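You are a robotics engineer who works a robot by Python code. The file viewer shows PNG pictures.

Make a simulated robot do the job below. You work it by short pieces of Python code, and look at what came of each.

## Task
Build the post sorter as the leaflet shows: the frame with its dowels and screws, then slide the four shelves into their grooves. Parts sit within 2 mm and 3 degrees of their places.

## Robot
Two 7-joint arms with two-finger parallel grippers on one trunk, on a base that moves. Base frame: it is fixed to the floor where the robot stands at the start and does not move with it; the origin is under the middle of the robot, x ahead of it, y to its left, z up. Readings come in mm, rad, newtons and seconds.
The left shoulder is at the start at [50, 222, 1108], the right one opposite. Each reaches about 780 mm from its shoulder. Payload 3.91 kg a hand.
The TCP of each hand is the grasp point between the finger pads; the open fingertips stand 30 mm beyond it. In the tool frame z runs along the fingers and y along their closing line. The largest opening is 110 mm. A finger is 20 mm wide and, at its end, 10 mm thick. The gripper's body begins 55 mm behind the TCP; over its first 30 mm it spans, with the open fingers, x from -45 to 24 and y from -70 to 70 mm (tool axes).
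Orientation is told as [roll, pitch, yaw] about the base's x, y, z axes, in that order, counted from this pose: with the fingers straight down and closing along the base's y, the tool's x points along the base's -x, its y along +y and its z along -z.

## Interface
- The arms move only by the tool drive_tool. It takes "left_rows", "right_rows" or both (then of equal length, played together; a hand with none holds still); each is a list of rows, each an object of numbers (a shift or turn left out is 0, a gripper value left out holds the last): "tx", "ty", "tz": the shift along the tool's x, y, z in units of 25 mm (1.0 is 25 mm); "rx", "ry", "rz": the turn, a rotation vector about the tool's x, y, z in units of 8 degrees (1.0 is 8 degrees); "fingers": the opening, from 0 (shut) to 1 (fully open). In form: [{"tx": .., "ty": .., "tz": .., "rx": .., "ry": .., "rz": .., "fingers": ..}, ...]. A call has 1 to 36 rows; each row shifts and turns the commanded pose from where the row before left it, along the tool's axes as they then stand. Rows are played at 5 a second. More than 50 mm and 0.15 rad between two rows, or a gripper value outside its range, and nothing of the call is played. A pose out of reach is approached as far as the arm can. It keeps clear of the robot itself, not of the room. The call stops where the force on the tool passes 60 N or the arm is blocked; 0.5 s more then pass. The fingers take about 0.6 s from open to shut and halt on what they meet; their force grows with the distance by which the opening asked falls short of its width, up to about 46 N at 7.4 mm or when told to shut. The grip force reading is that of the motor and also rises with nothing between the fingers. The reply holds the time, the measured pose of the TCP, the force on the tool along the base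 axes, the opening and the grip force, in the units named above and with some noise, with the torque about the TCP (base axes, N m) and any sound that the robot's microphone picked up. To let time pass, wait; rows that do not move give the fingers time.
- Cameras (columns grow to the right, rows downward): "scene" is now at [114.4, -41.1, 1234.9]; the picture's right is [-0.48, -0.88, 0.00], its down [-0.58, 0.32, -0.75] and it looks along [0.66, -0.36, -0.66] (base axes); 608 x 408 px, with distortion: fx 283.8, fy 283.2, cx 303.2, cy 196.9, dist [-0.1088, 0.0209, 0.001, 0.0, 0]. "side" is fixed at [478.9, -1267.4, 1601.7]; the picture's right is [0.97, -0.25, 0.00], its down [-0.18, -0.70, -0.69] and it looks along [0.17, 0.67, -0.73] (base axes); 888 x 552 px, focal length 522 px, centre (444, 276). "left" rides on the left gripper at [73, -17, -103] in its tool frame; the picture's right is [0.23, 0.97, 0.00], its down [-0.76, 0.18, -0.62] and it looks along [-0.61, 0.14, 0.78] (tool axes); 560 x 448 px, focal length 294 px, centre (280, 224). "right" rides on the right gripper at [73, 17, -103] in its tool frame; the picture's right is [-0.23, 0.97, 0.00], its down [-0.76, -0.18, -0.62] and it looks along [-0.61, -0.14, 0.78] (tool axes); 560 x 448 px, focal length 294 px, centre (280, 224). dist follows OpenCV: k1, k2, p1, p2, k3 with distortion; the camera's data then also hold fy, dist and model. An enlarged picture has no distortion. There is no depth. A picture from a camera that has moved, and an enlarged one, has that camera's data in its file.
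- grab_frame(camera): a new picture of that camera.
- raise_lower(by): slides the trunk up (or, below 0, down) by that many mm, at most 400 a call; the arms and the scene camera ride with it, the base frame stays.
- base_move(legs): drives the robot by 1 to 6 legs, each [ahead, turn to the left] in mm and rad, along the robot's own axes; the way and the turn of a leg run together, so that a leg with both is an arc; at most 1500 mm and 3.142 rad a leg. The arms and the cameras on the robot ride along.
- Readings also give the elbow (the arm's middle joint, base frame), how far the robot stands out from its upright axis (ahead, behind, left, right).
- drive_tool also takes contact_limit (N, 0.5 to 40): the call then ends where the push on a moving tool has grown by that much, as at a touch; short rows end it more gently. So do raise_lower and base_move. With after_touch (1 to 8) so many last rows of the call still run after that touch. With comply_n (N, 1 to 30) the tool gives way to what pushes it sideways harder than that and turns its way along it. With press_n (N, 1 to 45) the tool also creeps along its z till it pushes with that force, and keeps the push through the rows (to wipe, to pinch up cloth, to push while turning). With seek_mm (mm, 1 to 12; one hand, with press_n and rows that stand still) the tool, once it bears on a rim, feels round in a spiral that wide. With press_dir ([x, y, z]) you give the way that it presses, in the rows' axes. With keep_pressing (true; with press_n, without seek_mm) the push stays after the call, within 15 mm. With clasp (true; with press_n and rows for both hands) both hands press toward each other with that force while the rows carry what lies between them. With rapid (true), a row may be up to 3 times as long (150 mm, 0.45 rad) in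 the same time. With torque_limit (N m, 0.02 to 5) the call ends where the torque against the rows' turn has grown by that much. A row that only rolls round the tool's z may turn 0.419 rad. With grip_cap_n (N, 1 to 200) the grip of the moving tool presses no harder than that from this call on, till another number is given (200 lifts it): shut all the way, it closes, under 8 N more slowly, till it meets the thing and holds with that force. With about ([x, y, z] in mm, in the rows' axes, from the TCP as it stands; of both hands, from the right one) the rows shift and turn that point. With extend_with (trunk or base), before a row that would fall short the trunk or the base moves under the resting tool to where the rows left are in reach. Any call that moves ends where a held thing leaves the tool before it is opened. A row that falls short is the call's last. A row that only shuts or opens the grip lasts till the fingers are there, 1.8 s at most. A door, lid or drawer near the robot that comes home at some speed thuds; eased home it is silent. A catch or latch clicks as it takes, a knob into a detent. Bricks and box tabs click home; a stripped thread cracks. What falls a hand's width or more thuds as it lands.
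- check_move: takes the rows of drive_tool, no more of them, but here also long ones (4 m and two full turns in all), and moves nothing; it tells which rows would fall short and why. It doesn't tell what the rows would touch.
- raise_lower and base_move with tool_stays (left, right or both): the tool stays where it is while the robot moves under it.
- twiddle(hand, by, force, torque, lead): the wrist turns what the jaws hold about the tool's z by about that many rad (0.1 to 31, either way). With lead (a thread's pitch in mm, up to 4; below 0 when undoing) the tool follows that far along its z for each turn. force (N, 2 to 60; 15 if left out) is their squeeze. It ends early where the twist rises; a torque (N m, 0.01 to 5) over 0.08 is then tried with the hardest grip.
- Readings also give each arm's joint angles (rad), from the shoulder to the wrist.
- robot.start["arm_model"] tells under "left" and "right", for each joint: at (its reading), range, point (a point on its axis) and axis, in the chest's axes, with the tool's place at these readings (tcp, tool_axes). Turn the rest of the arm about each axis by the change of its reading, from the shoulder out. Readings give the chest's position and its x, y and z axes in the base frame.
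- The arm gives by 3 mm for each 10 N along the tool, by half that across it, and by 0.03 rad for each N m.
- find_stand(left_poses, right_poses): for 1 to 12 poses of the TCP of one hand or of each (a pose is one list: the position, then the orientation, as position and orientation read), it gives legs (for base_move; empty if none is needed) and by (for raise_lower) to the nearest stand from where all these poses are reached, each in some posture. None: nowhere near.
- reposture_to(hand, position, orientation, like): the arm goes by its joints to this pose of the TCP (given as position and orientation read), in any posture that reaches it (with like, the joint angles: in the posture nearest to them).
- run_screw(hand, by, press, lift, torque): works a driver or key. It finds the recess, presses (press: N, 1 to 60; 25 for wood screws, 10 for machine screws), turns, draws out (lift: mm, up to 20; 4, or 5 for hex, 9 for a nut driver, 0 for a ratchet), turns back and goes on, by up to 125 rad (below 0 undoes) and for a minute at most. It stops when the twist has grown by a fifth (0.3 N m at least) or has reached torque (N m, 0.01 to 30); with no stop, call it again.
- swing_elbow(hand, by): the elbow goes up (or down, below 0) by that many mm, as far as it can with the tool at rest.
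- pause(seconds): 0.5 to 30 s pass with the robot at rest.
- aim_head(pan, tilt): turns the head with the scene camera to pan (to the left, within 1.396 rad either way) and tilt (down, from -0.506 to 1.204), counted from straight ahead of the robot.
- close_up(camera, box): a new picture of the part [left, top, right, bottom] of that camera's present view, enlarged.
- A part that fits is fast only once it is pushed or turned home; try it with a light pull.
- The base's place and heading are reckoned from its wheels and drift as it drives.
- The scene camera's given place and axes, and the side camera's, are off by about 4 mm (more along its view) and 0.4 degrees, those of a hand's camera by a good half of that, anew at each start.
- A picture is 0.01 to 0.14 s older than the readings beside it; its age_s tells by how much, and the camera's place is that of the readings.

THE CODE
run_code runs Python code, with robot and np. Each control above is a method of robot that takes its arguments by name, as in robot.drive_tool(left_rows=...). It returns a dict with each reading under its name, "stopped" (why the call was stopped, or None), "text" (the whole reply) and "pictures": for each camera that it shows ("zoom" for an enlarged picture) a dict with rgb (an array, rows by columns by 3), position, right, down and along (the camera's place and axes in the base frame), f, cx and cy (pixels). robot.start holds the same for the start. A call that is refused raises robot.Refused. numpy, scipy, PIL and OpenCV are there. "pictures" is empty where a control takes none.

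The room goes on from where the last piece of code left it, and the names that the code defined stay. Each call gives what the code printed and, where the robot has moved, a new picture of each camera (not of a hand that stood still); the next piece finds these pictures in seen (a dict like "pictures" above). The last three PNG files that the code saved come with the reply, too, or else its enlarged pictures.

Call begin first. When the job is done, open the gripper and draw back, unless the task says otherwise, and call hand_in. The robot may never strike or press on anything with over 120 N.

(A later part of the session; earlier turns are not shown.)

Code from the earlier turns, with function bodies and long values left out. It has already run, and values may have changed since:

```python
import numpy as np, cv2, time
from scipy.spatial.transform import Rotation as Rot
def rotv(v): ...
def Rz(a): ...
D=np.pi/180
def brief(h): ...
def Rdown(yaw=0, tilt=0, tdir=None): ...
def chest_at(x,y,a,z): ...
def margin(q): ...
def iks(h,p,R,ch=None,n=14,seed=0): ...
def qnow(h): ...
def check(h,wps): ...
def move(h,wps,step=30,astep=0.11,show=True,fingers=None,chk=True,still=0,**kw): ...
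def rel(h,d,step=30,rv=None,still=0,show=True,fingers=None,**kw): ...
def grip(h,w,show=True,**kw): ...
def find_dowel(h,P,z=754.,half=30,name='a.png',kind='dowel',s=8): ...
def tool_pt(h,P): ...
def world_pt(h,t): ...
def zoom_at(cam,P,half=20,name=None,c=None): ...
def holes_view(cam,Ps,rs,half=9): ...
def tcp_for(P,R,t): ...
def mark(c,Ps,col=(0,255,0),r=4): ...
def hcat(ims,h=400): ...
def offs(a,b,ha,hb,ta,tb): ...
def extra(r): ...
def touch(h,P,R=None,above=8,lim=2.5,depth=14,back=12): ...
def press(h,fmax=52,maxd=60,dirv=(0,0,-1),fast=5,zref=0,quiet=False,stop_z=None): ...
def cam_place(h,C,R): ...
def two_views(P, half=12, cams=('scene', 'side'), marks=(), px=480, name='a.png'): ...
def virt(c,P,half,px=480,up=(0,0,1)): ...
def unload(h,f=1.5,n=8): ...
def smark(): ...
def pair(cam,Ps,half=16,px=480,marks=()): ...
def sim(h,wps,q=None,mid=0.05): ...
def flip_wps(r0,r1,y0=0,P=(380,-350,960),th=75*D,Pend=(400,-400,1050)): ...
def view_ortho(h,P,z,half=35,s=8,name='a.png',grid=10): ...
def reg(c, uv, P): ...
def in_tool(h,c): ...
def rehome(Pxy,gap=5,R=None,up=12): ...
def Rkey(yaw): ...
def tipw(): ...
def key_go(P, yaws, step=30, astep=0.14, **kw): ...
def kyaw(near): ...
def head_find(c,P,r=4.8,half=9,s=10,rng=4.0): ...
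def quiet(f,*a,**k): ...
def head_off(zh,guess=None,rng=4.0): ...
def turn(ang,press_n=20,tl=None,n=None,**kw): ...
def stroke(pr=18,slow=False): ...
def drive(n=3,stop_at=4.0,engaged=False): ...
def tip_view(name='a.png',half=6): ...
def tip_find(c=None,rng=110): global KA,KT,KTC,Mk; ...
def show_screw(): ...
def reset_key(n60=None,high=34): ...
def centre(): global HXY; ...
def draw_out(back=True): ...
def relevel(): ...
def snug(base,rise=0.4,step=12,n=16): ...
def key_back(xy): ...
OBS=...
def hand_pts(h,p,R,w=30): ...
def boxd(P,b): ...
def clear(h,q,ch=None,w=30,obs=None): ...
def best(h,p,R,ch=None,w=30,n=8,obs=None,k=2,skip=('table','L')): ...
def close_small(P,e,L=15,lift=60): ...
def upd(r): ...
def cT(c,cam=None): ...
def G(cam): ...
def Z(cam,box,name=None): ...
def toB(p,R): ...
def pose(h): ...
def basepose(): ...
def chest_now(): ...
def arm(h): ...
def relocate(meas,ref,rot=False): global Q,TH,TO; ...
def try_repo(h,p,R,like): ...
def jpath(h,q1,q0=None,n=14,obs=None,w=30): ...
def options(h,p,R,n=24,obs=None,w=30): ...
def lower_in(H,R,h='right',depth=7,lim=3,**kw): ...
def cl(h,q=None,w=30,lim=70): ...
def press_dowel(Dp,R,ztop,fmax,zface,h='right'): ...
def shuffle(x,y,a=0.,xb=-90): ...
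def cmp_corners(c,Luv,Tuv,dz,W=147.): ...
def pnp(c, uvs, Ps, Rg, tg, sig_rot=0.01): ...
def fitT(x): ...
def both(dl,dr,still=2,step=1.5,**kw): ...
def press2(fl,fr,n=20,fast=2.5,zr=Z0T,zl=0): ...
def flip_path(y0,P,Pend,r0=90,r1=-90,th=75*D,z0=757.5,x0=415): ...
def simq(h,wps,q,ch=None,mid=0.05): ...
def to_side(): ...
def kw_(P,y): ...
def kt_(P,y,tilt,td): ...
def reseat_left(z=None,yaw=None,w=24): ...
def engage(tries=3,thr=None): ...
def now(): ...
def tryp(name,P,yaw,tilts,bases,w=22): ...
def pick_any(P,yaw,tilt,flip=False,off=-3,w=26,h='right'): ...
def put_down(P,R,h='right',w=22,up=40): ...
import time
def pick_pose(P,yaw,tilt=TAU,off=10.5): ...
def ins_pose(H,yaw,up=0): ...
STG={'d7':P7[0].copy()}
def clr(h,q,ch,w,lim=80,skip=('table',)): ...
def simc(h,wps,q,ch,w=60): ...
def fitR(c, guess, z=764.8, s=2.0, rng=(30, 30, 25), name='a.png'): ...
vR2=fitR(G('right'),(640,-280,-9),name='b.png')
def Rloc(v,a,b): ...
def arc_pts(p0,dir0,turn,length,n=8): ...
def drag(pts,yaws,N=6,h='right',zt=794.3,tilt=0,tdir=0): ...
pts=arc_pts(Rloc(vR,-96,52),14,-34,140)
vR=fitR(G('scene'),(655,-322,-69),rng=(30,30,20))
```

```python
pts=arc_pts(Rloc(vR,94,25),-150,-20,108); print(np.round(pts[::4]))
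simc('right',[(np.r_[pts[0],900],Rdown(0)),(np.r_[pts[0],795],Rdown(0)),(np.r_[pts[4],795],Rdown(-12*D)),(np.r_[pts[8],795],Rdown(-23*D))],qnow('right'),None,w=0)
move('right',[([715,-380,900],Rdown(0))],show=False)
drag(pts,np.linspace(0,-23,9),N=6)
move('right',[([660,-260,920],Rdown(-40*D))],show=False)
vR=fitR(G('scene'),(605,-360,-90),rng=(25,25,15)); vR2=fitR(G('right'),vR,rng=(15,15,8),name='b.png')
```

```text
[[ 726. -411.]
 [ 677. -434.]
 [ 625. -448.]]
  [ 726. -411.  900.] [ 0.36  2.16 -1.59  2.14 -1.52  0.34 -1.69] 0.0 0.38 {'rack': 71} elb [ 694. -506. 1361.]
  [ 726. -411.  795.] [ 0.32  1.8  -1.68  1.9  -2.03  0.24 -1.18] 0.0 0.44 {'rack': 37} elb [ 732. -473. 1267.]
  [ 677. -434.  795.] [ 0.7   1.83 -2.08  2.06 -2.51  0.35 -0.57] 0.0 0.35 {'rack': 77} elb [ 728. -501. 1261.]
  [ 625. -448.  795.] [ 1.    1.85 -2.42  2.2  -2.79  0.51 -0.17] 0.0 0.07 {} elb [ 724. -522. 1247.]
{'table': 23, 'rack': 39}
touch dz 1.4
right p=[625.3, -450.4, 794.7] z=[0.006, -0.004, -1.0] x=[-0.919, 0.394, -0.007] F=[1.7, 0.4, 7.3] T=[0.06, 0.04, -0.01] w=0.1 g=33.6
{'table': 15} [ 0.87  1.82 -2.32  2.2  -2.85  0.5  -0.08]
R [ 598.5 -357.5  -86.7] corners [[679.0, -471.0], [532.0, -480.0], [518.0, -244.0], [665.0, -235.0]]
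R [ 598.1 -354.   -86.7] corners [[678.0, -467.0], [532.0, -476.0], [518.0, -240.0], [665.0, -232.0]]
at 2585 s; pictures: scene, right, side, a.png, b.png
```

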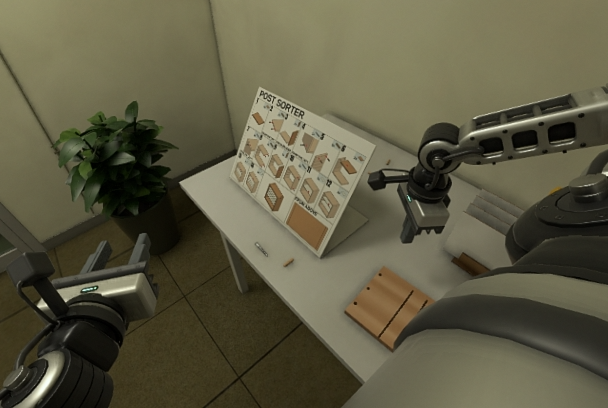

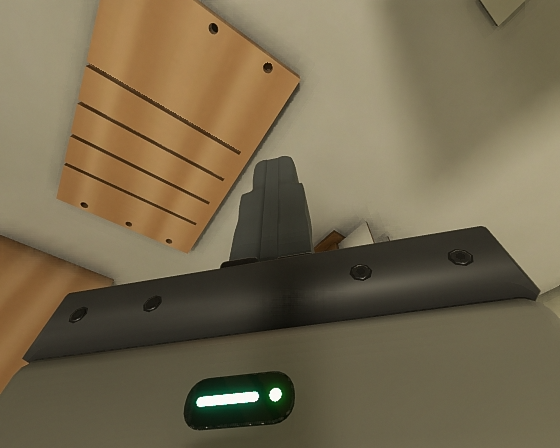

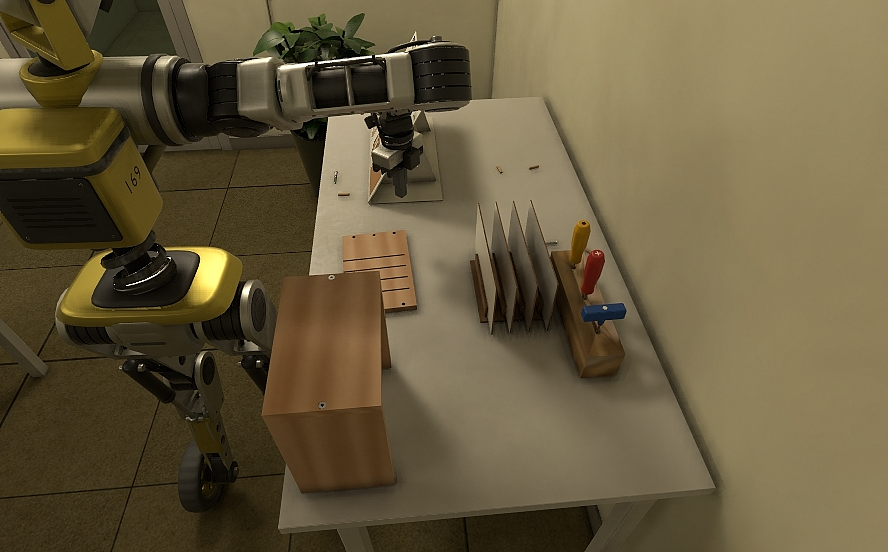

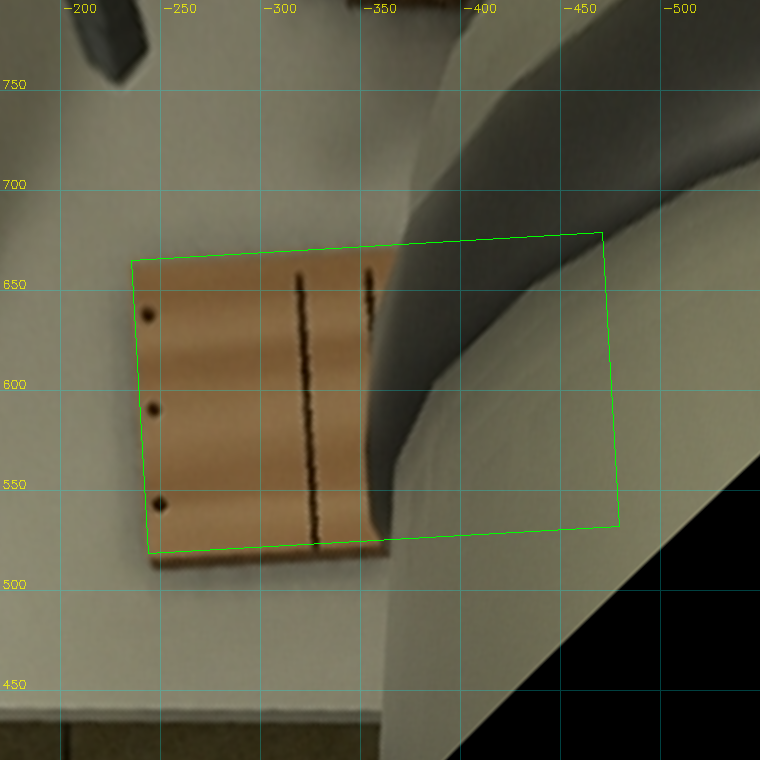

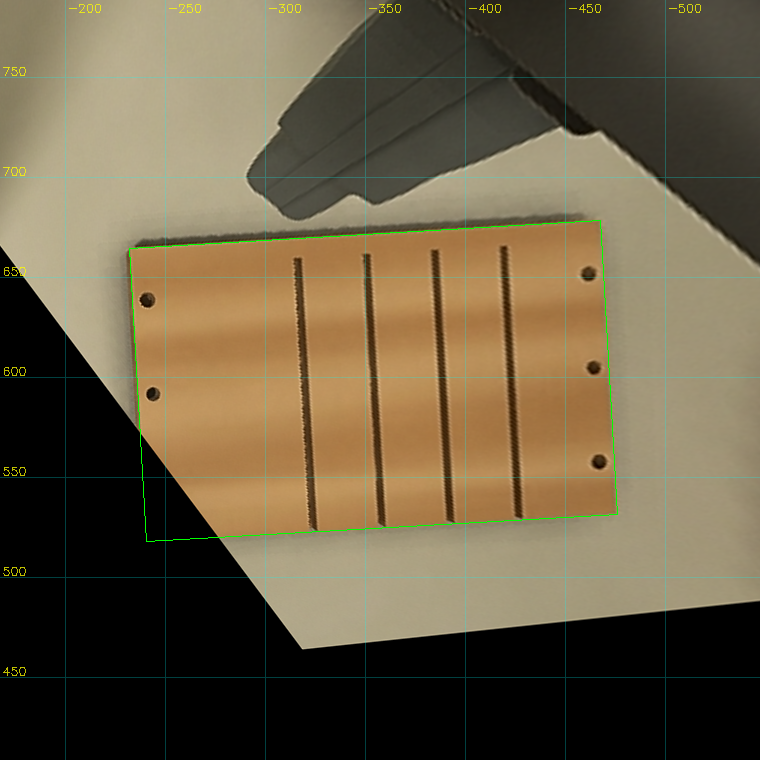

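```python
p0=Rloc(vR2,17,50); pts=[p0+[-i*62/4,0] for i in range(5)]
move('right',[([655,-330,880],Rdown(0))],show=False)
drag(pts,[0,0,-1,-2,-3],N=6)
move('right',[([660,-260,920],Rdown(-40*D))],show=False)
vR=fitR(G('scene'),(537,-357,-90),rng=(15,15,8))
for nm,P,yaw,tl in (('d4',(938,8),105,(14,22,30)),('d4b',(938,8),285,(-14,-22,-30)),('d5',(1036,2),23,(25,35,45)),('d8',(1091,-345),-58,(14,30,45)),('d8b',(1091,-345),122,(0,14)),('s4',(997,-306),0,(0,14,25)),('s4b',(997,-306),180,(0,14))):
    tryp(nm,P,yaw,tl,[(222,-350,87,1158),(228,-230,87,1100)])
```

```text
{'table': 23}
touch dz 1.3
right p=[589.1, -367.0, 795.2] z=[0.008, 0.002, -1.0] x=[-0.998, 0.055, -0.008] F=[2.4, -0.6, 8.6] T=[-0.05, -0.03, 0.04] w=0.1 g=33.7
{'table': 15} [ 0.56  1.62 -1.79  2.25 -2.62  0.71 -0.43]
R [ 548.5 -350.   -97.2] corners [[607.0, -476.0], [461.0, -458.0], [490.0, -224.0], [636.0, -242.0]]
d4 (222, -350, 87, 1158) 14 []
d4 (222, -350, 87, 1158) 22 []
d4 (222, -350, 87, 1158) 30 []
d4 (228, -230, 87, 1100) 14 [(28, [-0.45, 1.24, 0.5, 0.96, -1.61, 1.31, 2.04], 'lf7')]
d4 (228, -230, 87, 1100) 22 [(39, [-0.45, 1.16, 0.64, 0.94, -1.6, 1.32, 1.94], 'lf7')]
d4 (228, -230, 87, 1100) 30 [(49, [-0.45, 1.1, 0.72, 0.9, -1.53, 1.32, 1.82], 'lf7')]
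d4b (222, -350, 87, 1158) -14 []
d4b (222, -350, 87, 1158) -22 []
d4b (222, -350, 87, 1158) -30 []
d4b (228, -230, 87, 1100) -14 [(28, [-0.01, 1.63, -0.77, 0.95, -0.73, 0.92, -1.28], 'lf7')]
d4b (228, -230, 87, 1100) -22 [(38, [-0.44, 1.16, 0.6, 0.92, -1.58, 1.29, -1.22], 'lf7')]
d4b (228, -230, 87, 1100) -30 [(48, [-0.43, 1.1, 0.67, 0.87, -1.5, 1.29, -1.34], 'lf7')]
d5 (222, -350, 87, 1158) 25 []
d5 (222, -350, 87, 1158) 35 [(-12, [0.8, 1.01, -1.01, 0.26, 1.33, -0.6, 0.42], 'lf7')]
d5 (222, -350, 87, 1158) 45 [(13, [0.69, 1.17, -1.24, 0.64, 0.94, -0.43, 1.15], 'lf7')]
d5 (228, -230, 87, 1100) 25 [(21, [0.63, 1.58, -1.31, 0.92, -1.35, 0.65, -2.64], 'lf7')]
d5 (228, -230, 87, 1100) 35 [(25, [0.33, 1.66, -1.17, 1.13, -1.7, 0.39, -2.18], 'lf7')]
d5 (228, -230, 87, 1100) 45 [(22, [0.94, 1.68, -1.78, 1.26, -2.47, 0.38, -1.46], 'lf7')]
d8 (222, -350, 87, 1158) 14 []
d8 (222, -350, 87, 1158) 30 []
d8 (222, -350, 87, 1158) 45 []
d8 (228, -230, 87, 1100) 14 []
d8 (228, -230, 87, 1100) 30 []
d8 (228, -230, 87, 1100) 45 [(15, [-0.03, 1.33, -1.29, 0.18, -1.14, 0.88, -1.66], 'wall')]
d8b (222, -350, 87, 1158) 0 []
d8b (222, -350, 87, 1158) 14 []
d8b (228, -230, 87, 1100) 0 []
d8b (228, -230, 87, 1100) 14 []
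s4 (222, -350, 87, 1158) 0 [(-15, [0.12, 1.04, 1.47, 0.4, -0.03, -1.45, 0.0], 'rack')]
s4 (222, -350, 87, 1158) 14 [(-49, [0.42, 0.72, 1.77, 1.0, -0.48, -1.4, -0.27], 'rack')]
s4 (222, -350, 87, 1158) 25 [(-51, [0.4, 1.76, -1.76, 1.23, -1.16, 0.18, -2.16], 'rack')]
s4 (228, -230, 87, 1100) 0 [(-15, [2.26, 1.55, 1.86, 0.6, -2.45, -1.1, -0.4], 'rack')]
s4 (228, -230, 87, 1100) 14 [(-49, [2.16, 1.34, 1.81, 1.09, -1.93, -0.78, -0.85], 'rack')]
s4 (228, -230, 87, 1100) 25 [(-51, [-0.35, 1.86, -1.69, 1.31, 1.43, 0.46, 1.86], 'rack')]
s4b (222, -350, 87, 1158) 0 [(-15, [-0.44, 1.24, 0.26, 0.4, -1.51, 1.22, 0.23], 'rack')]
s4b (222, -350, 87, 1158) 14 []
s4b (228, -230, 87, 1100) 0 [(-15, [2.17, 2.1, -1.93, 0.6, -1.88, 1.43, 0.09], 'rack')]
s4b (228, -230, 87, 1100) 14 []
at 2597 s; pictures: scene, side, a.png
```

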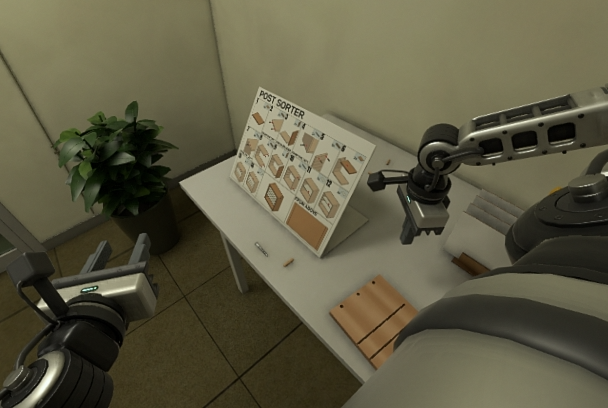

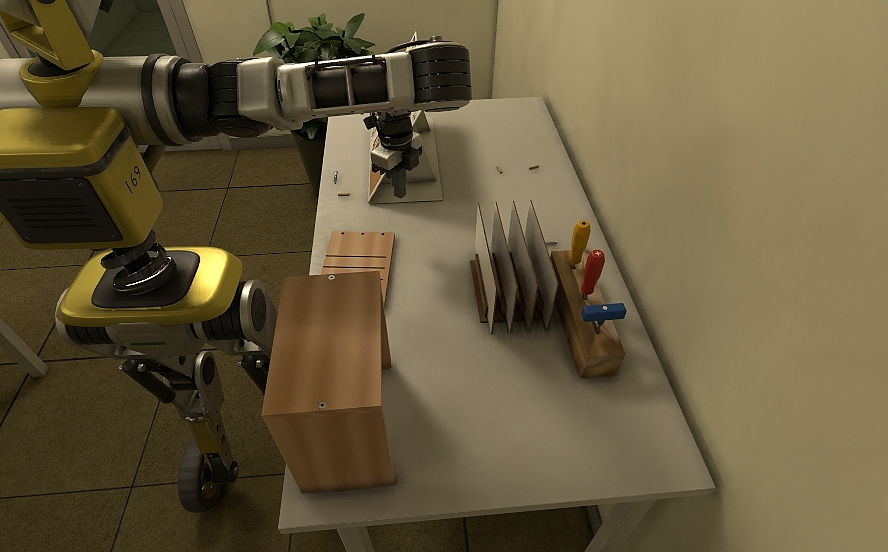

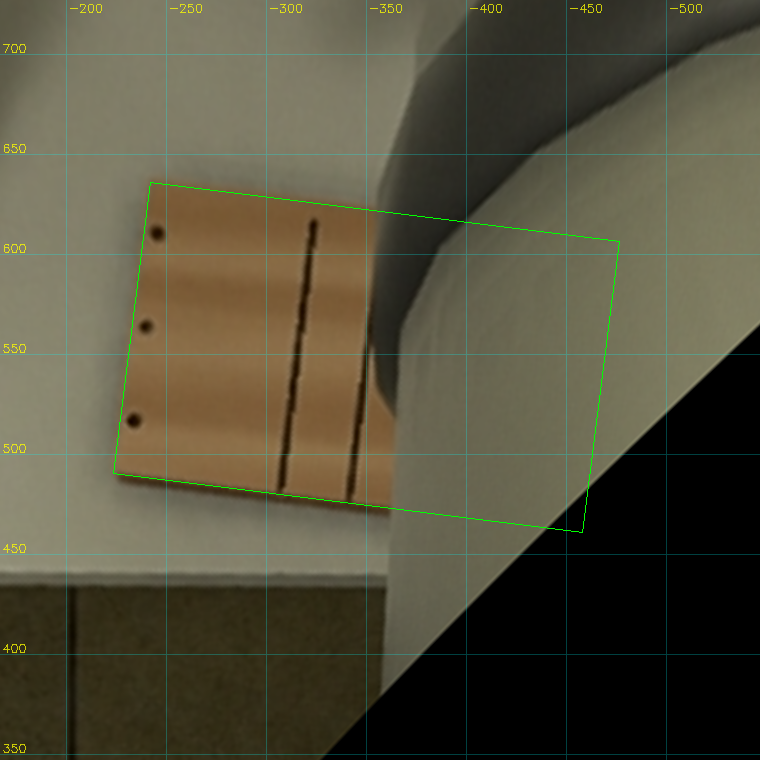

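```python
OBS['rack']=([812,-562,750],[938,-298,898]); OBS['rackb']=([803,-525,750],[968,-338,790])
OBS['drv']=([988,-552,817],[1030,-426,957])
def tryq(name,P,yaws,tilts,bases,w=26,flips=(0,1),top=3):
    res=[]
    for b in bases:
        ch=chest_at(b[0],b[1],b[2]*D,b[3])
        for yaw in yaws:
          for t in tilts:
            for fl in flips:
                R=Rdown(yaw*D,t*D)@Rz(np.pi*fl); tcp=np.array([P[0],P[1],750])-30*R[:,2]+[0,0,10*np.sin(t*D)]
                for q in iks('right',tcp,R,ch,n=5):
                    c_=clear('right',q,ch,w); k=min((k for k in c_ if k!='table'),key=c_.get)
                    res.append((min(c_[k],70)+40*min(margin(q),0.4),b,yaw,t,fl,c_[k],k,np.round(q,2).tolist()))
    res.sort(key=lambda t:-t[0]); print(name)
    seen_=set()
    for r_ in res:
        if r_[1] in seen_: continue
        seen_.add(r_[1]); print('  ',r_[1:])
t0=time.time()
B_=[(228,-250,87,1100),(228,-250,87,1170),(228,-150,87,1170),(228,-150,87,1220),(228,-300,87,1080)]
tryq('d4',(938,8),(105,85),(25,35),B_,flips=(0,))
tryq('d5',(1036,2),(23,45),(35,45),B_,flips=(1,))
tryq('d8',(1091,-345),(-58,-35),(40,50),B_,flips=(1,))
tryq('s4',(1000,-306),(180,),(0,),B_,flips=(0,))
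print(time.time()-t0)
```

```text
d4
   ((228, -300, 87, 1080), 105, 25, 0, 60, 'lf7', [-0.05, 1.37, -0.06, 0.8, -1.23, 1.17, 1.94])
   ((228, -250, 87, 1100), 105, 35, 0, 53, 'rack', [-0.4, 1.13, 0.62, 0.83, -1.39, 1.27, 1.76])
   ((228, -250, 87, 1170), 85, 35, 0, 50, 'lf7', [-0.35, 0.89, 0.68, 0.96, -1.69, 1.03, 2.09])
   ((228, -150, 87, 1170), 85, 35, 0, 37, 'lf7', [2.07, 2.07, -2.56, 1.03, 2.38, -0.73, -1.4])
   ((228, -150, 87, 1220), 85, 35, 0, 2, 'lf7', [-0.43, 0.76, 0.89, 0.82, -1.67, 1.09, 1.77])
d5
   ((228, -300, 87, 1080), 45, 35, 1, 64, 'lf7', [-0.31, 1.39, 0.05, 0.91, -1.58, 0.65, 0.06])
   ((228, -250, 87, 1100), 45, 35, 1, 53, 'lf7', [-0.48, 1.14, 0.57, 0.98, -1.88, 0.79, -0.06])
   ((228, -250, 87, 1170), 45, 45, 1, 48, 'lf7', [-0.39, 1.07, 0.27, 0.86, -1.66, 0.37, -0.22])
   ((228, -150, 87, 1220), 23, 35, 1, 20, 'lf7', [-0.36, 1.35, -0.61, 0.84, 1.59, -0.15, -2.44])
   ((228, -150, 87, 1170), 23, 35, 1, 32, 'lf7', [-0.86, 1.63, -0.44, 1.05, 2.83, 0.0, 2.97])
d8
   ((228, -300, 87, 1080), -58, 50, 1, 26, 'wall', [0.5, 1.01, 1.65, 0.42, 1.73, 1.05, 1.29])
   ((228, -250, 87, 1100), -58, 50, 1, 19, 'lf6', [0.26, 1.07, 1.73, 0.31, 1.87, 0.98, 1.33])
   ((228, -250, 87, 1170), -35, 40, 1, -1, 'rack', [-0.5, 1.31, -0.73, 0.45, -1.31, 0.49, 1.34])
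   ((228, -150, 87, 1170), -35, 50, 1, -6, 'rack', [-0.38, 1.19, -1.6, 0.3, 2.53, -0.22, -1.87])
s4
   ((228, -300, 87, 1080), 180, 0, 0, 12, 'rack', [2.12, 2.03, -2.01, 0.74, -1.77, 1.44, 0.3])
   ((228, -250, 87, 1100), 180, 0, 0, 12, 'rack', [-0.76, 1.03, 1.32, 0.61, -2.17, 1.51, 0.09])
29.933323621749878
at 2597 s; pictures: none, as the robot has not moved
```

```python
move('right',[([740,-300,1000],Rdown(-30*D)),([860,-390,1090],Rdown(-30*D))],show=True); print(np.round(qnow('right'),2))
x0,y0,a0=basepose(); q=qnow('right')
for y,z in ((-477,1222),(-390,1222),(-300,1222),(-300,1150),(-300,1080)):
    print(y,z,clr('right',q,chest_at(x0+(y-y0)/np.tan(a0),y,a0,z),0,lim=120),clr('left',qnow('left'),chest_at(x0+(y-y0)/np.tan(a0),y,a0,z),45,lim=150,skip=()))
```

```text
right p=[861.3, -391.3, 1089.6] z=[-0.006, 0.004, -1.0] x=[-0.865, 0.502, 0.007] F=[0.3, -0.4, -0.6] T=[-0.01, -0.0, -0.01] w=0.1 g=34.0
[ 0.96  2.29 -1.28  1.63 -1.18  1.37 -1.74]
-477 1222 {} {}
-390 1222 {} {}
-300 1222 {} {}
-300 1150 {'rack': 115, 'leaf': 104} {}
-300 1080 {'rack': 75, 'leaf': 68} {}
at 2599 s; pictures: scene, right, side
```

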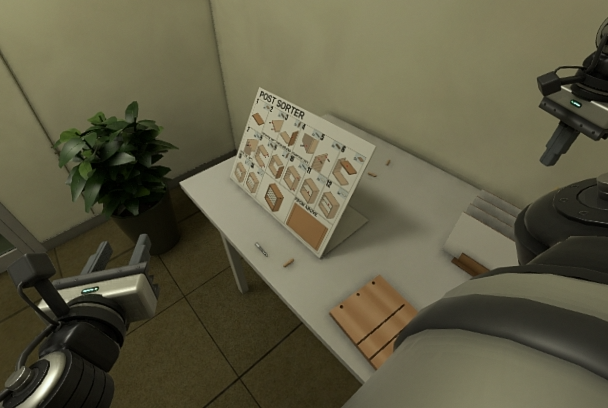

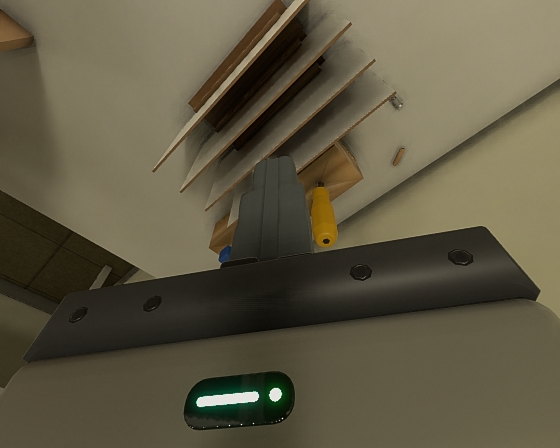

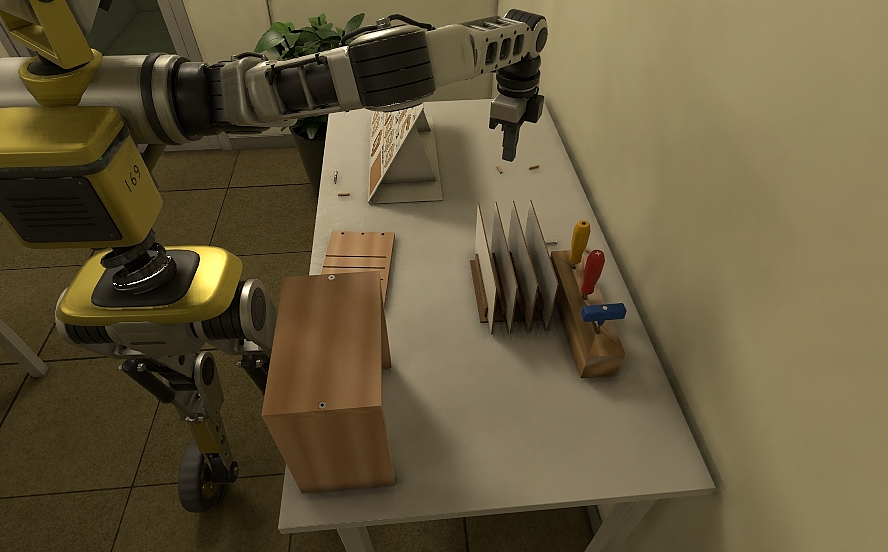

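```python
def go_fwd(y,z=None):
    x0,y0,a0=basepose(); d=(y-y0)/np.sin(a0)
    if z is not None and z>chest_now()[0][2]+8: r=upd(robot.raise_lower(by=float(z-chest_now()[0][2]))); 
    if abs(d)>5:
        r=upd(robot.base_move(legs=[[float(d),0]])); 
        if r['stopped']: print('STOP',r['stopped'])
    if z is not None and z<chest_now()[0][2]-8:
        r=upd(robot.raise_lower(by=float(z-chest_now()[0][2]))); 
        if r['stopped']: print('STOP',r['stopped'])
    print('base',np.round(basepose(),2),'chest',chest_now()[0][2].round(),pose('right')[0].round(),cl('right'))
go_fwd(-300,1085)
Rf=lambda yaw,t: Rdown(yaw*D,t*D)@Rz(np.pi)
wps=[([920,-150,920],Rf(120,15)),([940,-50,860],Rf(105,25)),([940,-10,800],Rf(105,25))]
simc('right',wps,qnow('right'),None,w=26)
```

```text
base [ 222.97 -297.39    1.52] chest 1085.0 [ 872. -210.  953.] {'rack': 67, 'leaf': 67}
  [ 920 -150  920] [ 0.91  2.03 -1.32  1.23 -0.92  1.31 -1.45] 0.0 0.36 {} elb [ 718. -361. 1160.]
  [940 -50 860] [ 0.94  1.75 -1.37  1.01 -0.81  1.11 -1.26] 0.0 0.63 {} elb [ 742. -300. 1109.]
  [940 -10 800] [ 0.9   1.55 -1.42  0.82 -0.76  1.04 -1.31] 0.0 0.79 {'leaf': 60} elb [ 746. -253. 1072.]
at 2603 s; pictures: scene, right, left, side
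```

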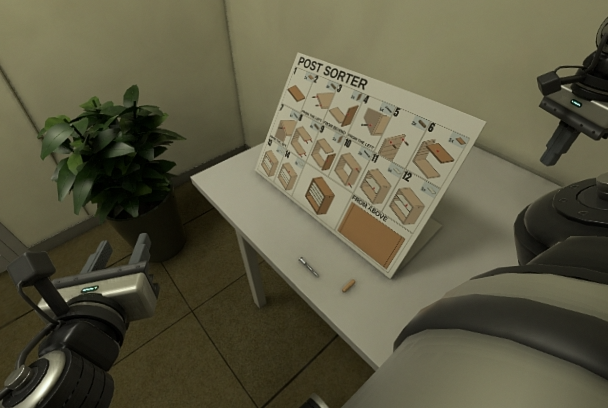

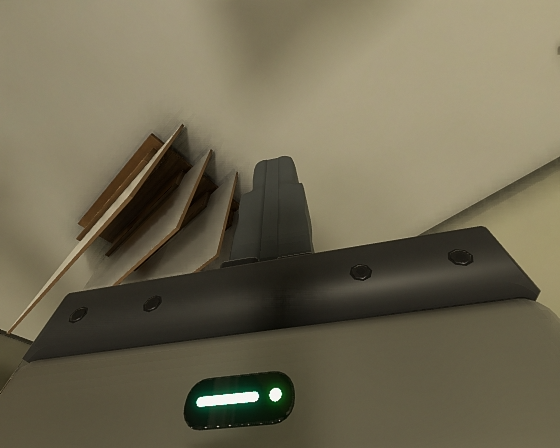

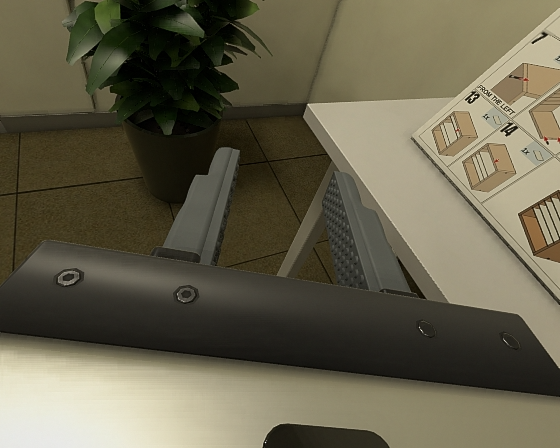

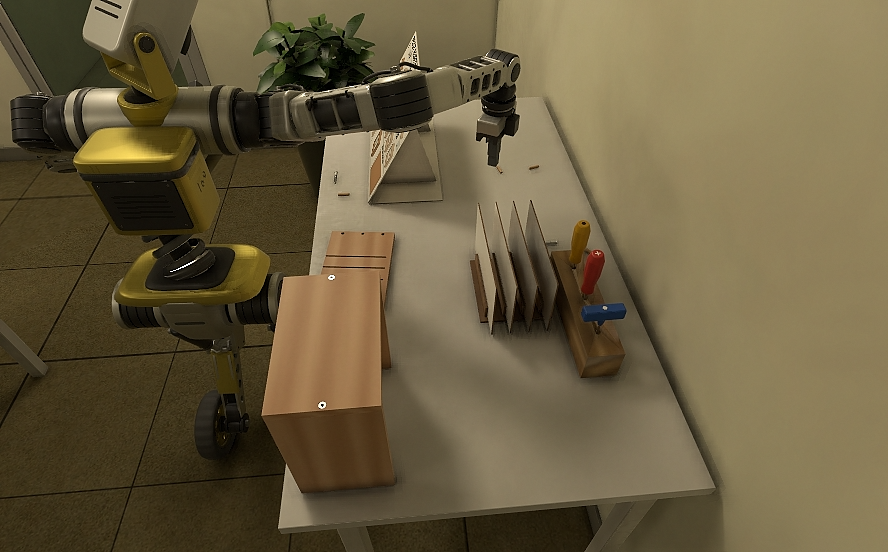

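```python
move('right',wps[:2],fingers=40/110); print(np.round(qnow('right'),2),cl('right',w=40,lim=100))
P4=find_dowel('right',[938,8],half=35); P5=find_dowel('right',[1036,2],half=35,name='b.png')
```

```text
right p=[940.6, -47.5, 858.5] z=[-0.113, 0.408, -0.906] x=[-0.231, 0.876, 0.423] F=[-0.2, 0.2, 0.0] T=[0.01, 0.0, 0.0] w=39.9 g=0.0
[ 0.99  1.74 -1.4   0.99 -0.83  1.12 -1.25] {'table': 77, 'leaf': 98}
dowel [936.63   5.96] dir 102.6 len 29.6 wid 7.8
dowel [1031.48    7.92] dir -163.1 len 30.5 wid 7.9
at 2605 s; pictures: scene, right, side, a.png, b.png
```

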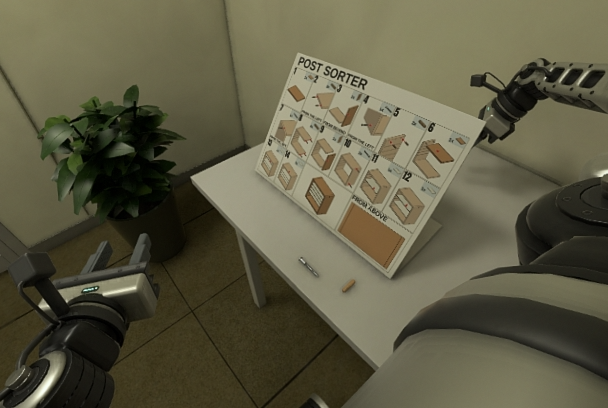

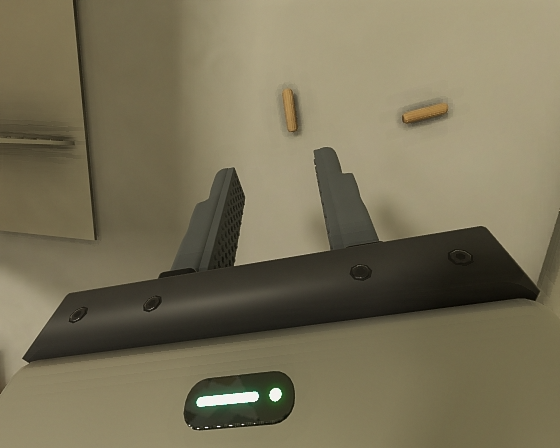

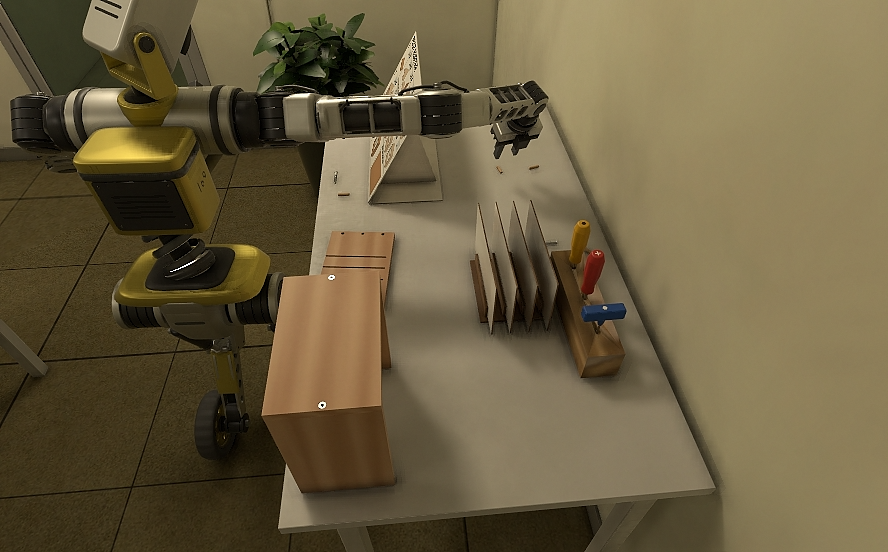

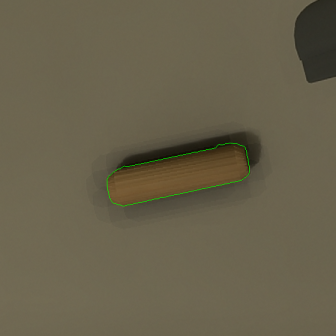

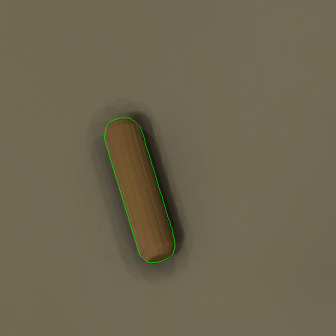

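```python
R4=pick_any(P4[0],102.6*D,22*D,flip=True)
if R4 is not None:
    grip('right',0); zoom_at('right',P4[0],25,name='a.png'); rel('right',[0,0,50],step=10); zoom_at('right',world_pt('right',[0,0,27]),25,name='b.png')
```

```text
{'table': 6, 'leaf': 48}
right p=[939.4, -2.6, 782.4] z=[-0.086, 0.37, -0.925] x=[-0.204, 0.902, 0.38] F=[-0.3, 0.5, -0.3] T=[0.02, 0.01, 0.02] w=25.9 g=0.0
right p=[939.3, -2.7, 782.4] z=[-0.086, 0.37, -0.925] x=[-0.204, 0.902, 0.38] F=[-0.7, -0.1, -0.6] T=[0.0, -0.02, 0.02] w=6.4 g=45.9
right p=[938.2, -1.4, 830.9] z=[-0.086, 0.37, -0.925] x=[-0.204, 0.902, 0.38] F=[-1.4, 0.4, 0.4] T=[0.02, -0.02, -0.02] w=6.4 g=46.0
at 2612 s; pictures: scene, right, side, a.png, b.png
```

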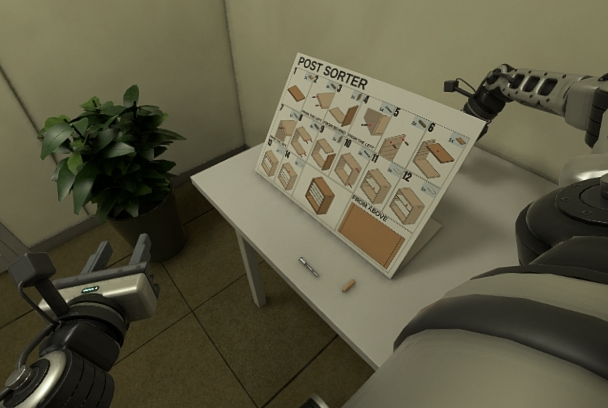

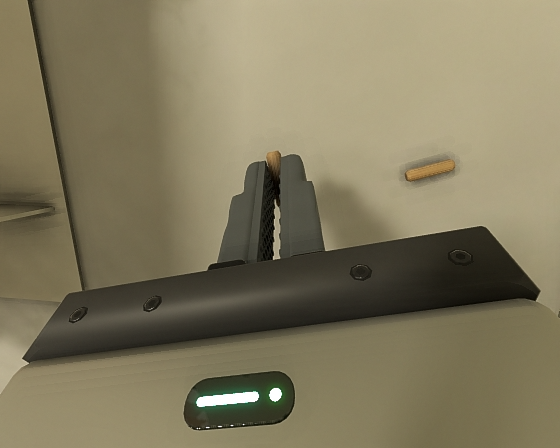

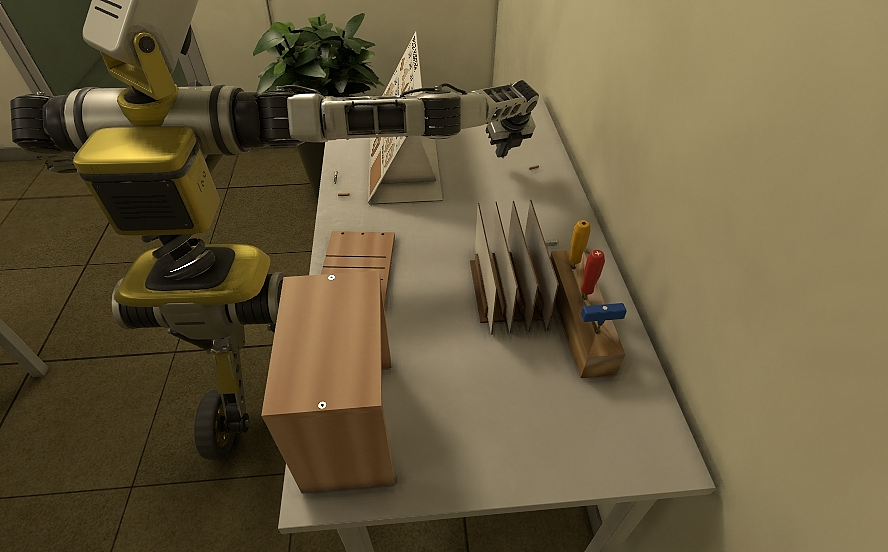

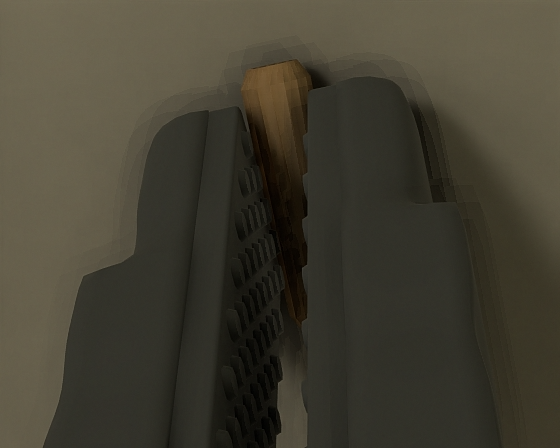

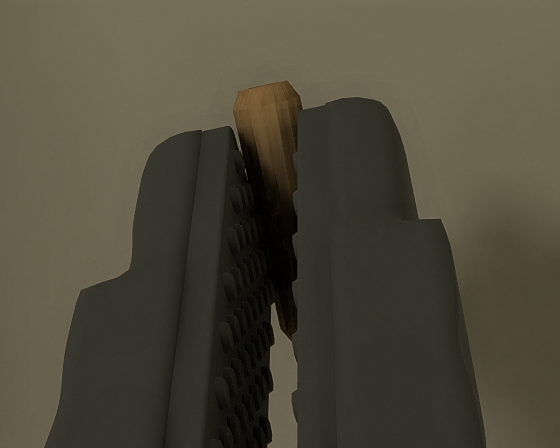

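```python
def gmove(h,wps,w=30,minc=12,skip=('table',),**kw):
    # guarded move: simulate each leg from the real posture and stop before a tight one
    for p,R in wps:
        p=np.array(p,float); p0,Ra=pose(h); q=qnow(h); rv=Rot.from_matrix(R@Ra.T).as_rotvec(); worst={}
        for t in (0.33,0.66,1):
            e,mg,qs=simq(h,[(p0+(p-p0)*t,rotv(rv*t)@Ra)],q); q=qs[-1]
            for k,v in clr(h,q,None,w,skip=skip).items(): worst[k]=min(worst.get(k,999),v)
        if worst and min(worst.values())<minc: print('TIGHT',np.round(p),worst); raise RuntimeError('tight')
        r=move(h,[(p,R)],show=False,**kw)
        if r['stopped']: raise RuntimeError('stopped')
    print(brief(h),np.round(qnow(h),2),clr(h,qnow(h),None,w,skip=skip)); return r
def to_slot(Y,t,X=512,kind='dowel'):
    go_fwd(-480,1200)
    gmove('right',[([740,-290,1010],Rf(20,t)),([620,-220,940],Rf(0,t)),([X-15,Y-10,860],Rf(0,t))],w=10)
    put_down([X,Y],Rf(0,t),up=60)
gmove('right',[([930,-110,900],Rf(90,22)),([890,-205,960],Rf(60,22))],w=10)
to_slot(-104,22)
STG['d4']=find_dowel('right',[512,-104],half=22)[0]
```

```text
right p=[891.2, -205.3, 961.2] z=[0.184, 0.326, -0.927] x=[0.465, 0.802, 0.375] F=[-0.3, 0.7, -0.1] T=[-0.01, -0.02, 0.0] w=6.4 g=45.5 [ 0.88  2.46 -1.41  1.72 -0.92  0.86 -0.39] {}
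base [ 217.61 -479.32    1.52] chest 1198.0 [ 882. -387. 1076.] {}
right p=[496.8, -115.6, 858.1] z=[0.376, -0.002, -0.926] x=[0.926, 0.003, 0.376] F=[-0.2, -0.0, 0.8] T=[-0.02, 0.03, -0.02] w=6.4 g=46.2 [ 0.78  0.82 -1.15  1.94 -2.35  1.88  2.49] {}
right p=[500.7, -102.0, 841.5] z=[0.376, -0.002, -0.927] x=[0.927, 0.004, 0.376] F=[0.2, -1.3, -0.4] T=[-0.02, -0.01, -0.03] w=21.9 g=0.1
dowel [ 511.5 -101.3] dir 179.9 len 29.5 wid 7.6
at 2633 s; pictures: scene, right, left, side, a.png
```

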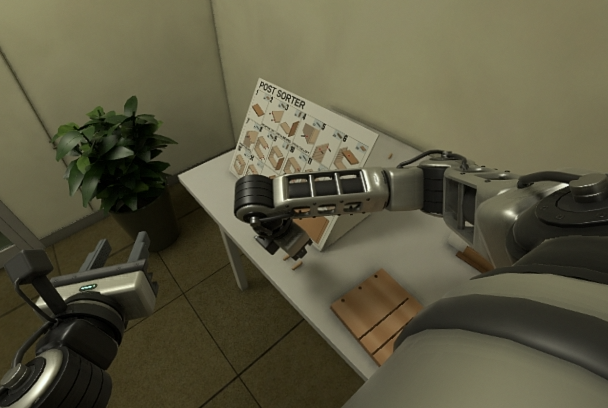

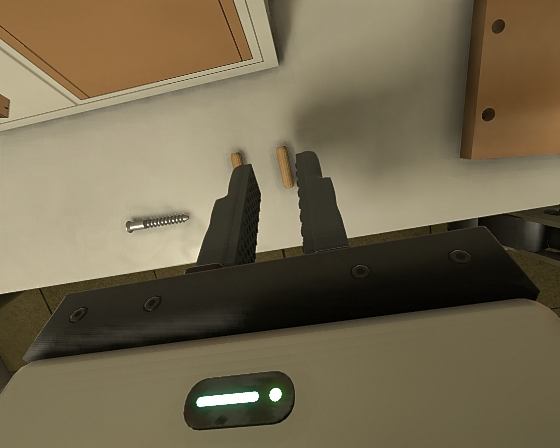

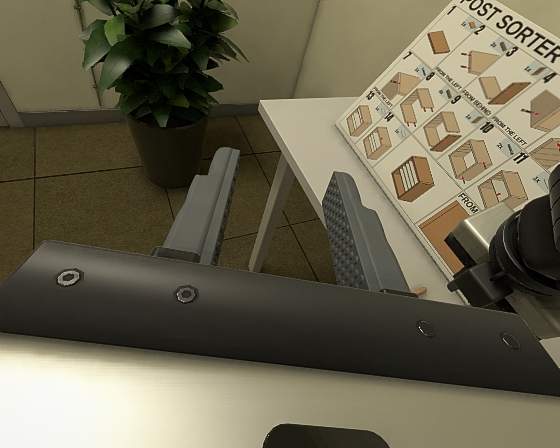

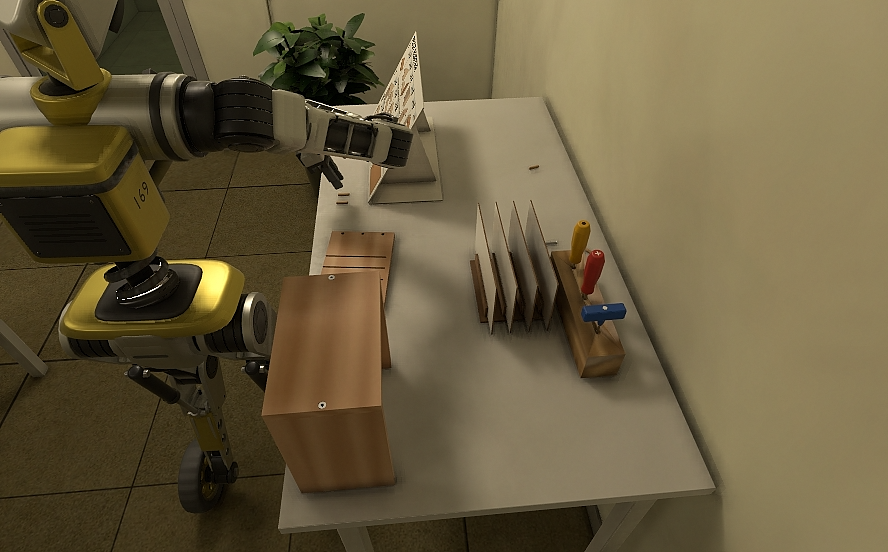

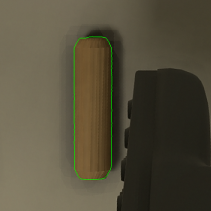

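```python
def from_slot(y=-300,z=1085,Rend=None):
    gmove('right',[([520,-150,900],Rf(0,22)),([620,-220,940],Rf(0,22)),([740,-290,1010],Rf(20,22)),([880,-385,1075],Rf(50,22) if Rend is None else Rend)],w=22)
    go_fwd(y,z)
from_slot()
wps=[([960,-120,910],Rf(40,30)),([990,-25,840],Rf(35,35))]
simc('right',wps+[([1017,-2,782],Rf(35,35))],qnow('right'),None,w=30)
gmove('right',wps,fingers=34/110)
P5=find_dowel('right',P5[0],half=30)
```

```text
right p=[878.3, -385.4, 1075.8] z=[0.235, 0.288, -0.928] x=[0.598, 0.71, 0.372] F=[0.1, 0.3, 0.3] T=[-0.05, 0.0, -0.04] w=21.9 g=0.2 [ 1.08  2.46 -1.37  1.78 -1.21  1.   -0.02] {}
base [ 226.75 -299.12    1.52] chest 1085.0 [ 888. -207.  967.] {}
  [ 960 -120  910] [ 0.87  2.13 -1.38  1.55 -1.35  0.67  0.31] 0.0 0.21 {} elb [ 706. -382. 1179.]
  [990 -25 840] [ 0.68  1.76 -1.23  1.28 -1.66  0.57  0.67] 0.0 0.55 {'leaf': 59} elb [ 743. -296. 1118.]
  [1017   -2  782] [ 0.68  1.52 -1.23  0.95 -1.56  0.53  0.48] 0.0 0.92 {'leaf': 44} elb [ 746. -251. 1063.]
right p=[990.7, -25.1, 838.3] z=[0.469, 0.33, -0.819] x=[0.671, 0.47, 0.574] F=[1.0, -0.0, -0.4] T=[-0.0, 0.01, -0.01] w=33.8 g=0.2 [ 0.85  1.75 -1.35  1.28 -1.69  0.6   0.66] {'leaf': 59}
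dowel [1035.7    7.3] dir -163.1 len 30.0 wid 7.8
at 2645 s; pictures: scene, right, left, side, a.png
```

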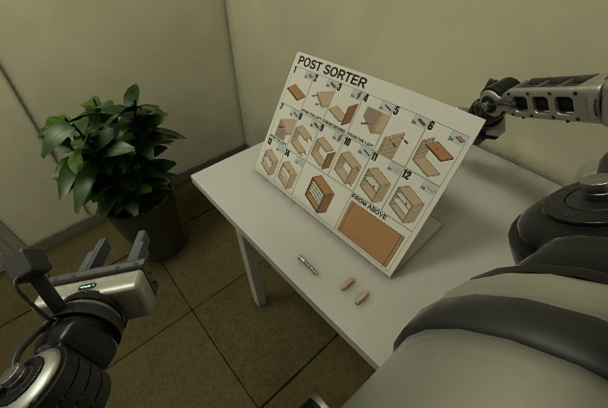

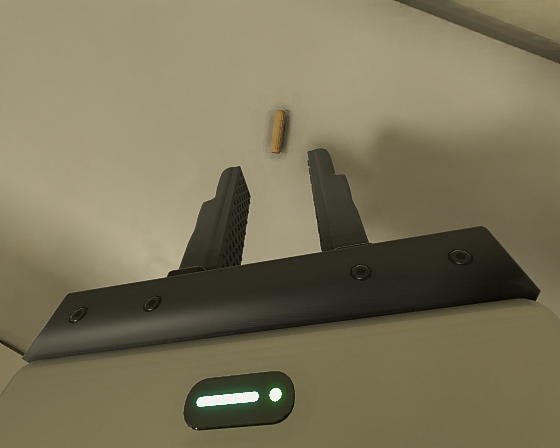

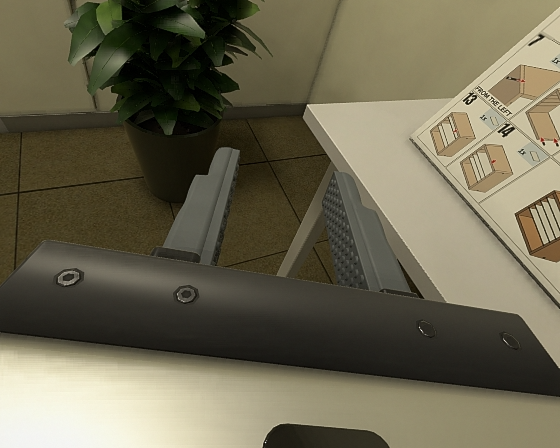

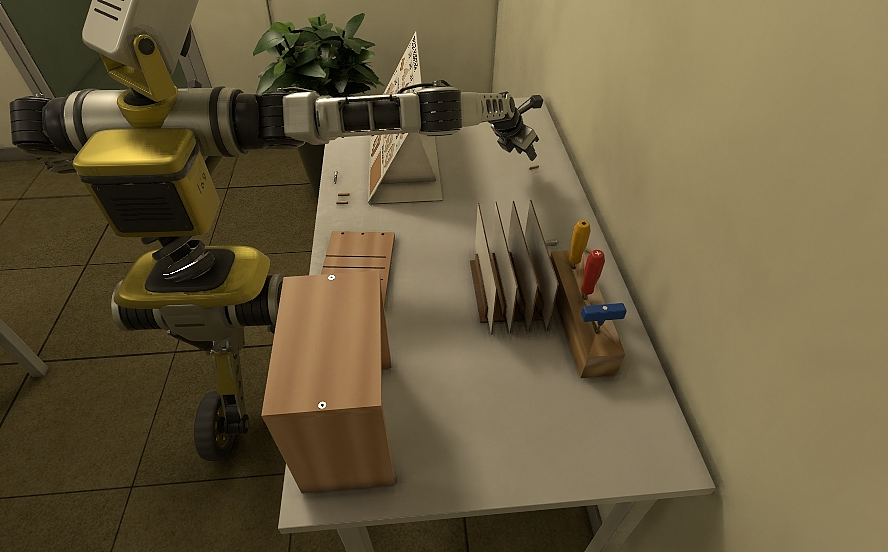

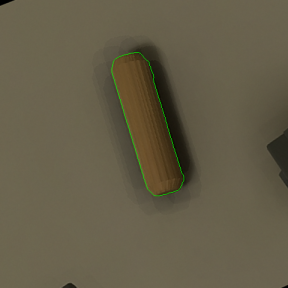

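```python
simc('right',[(np.array([1036,7,755.])-30*Rf(25,30)[:,2],Rf(25,30))],qnow('right'),None,w=30)
R5=pick_any(P5[0],25*D,30*D,flip=True,off=-5,w=30)
if R5 is not None:
    grip('right',0); rel('right',[0,0,45],step=10); zoom_at('right',world_pt('right',[0,0,27]),25,name='b.png')
```

```text
[1022.    1.  781.] [ 0.87  1.43 -1.31  0.81 -1.63  0.73  0.58] 0.0 0.78 {'leaf': 27} elb [ 743. -228. 1048.]
{'table': 7, 'leaf': 25}
right p=[1026.4, 2.7, 782.2] z=[0.454, 0.211, -0.865] x=[0.783, 0.368, 0.501] F=[-0.2, 0.3, -0.5] T=[0.02, 0.01, -0.02] w=29.9 g=0.0
right p=[1026.4, 2.6, 782.5] z=[0.45, 0.216, -0.866] x=[0.786, 0.364, 0.499] F=[1.2, 0.5, 1.1] T=[-0.0, -0.03, 0.01] w=6.3 g=45.7
right p=[1025.4, 1.3, 826.6] z=[0.449, 0.215, -0.867] x=[0.787, 0.364, 0.498] F=[0.8, -0.3, -0.4] T=[0.01, -0.02, -0.01] w=6.3 g=46.2
at 2654 s; pictures: scene, right, side, b.png
```

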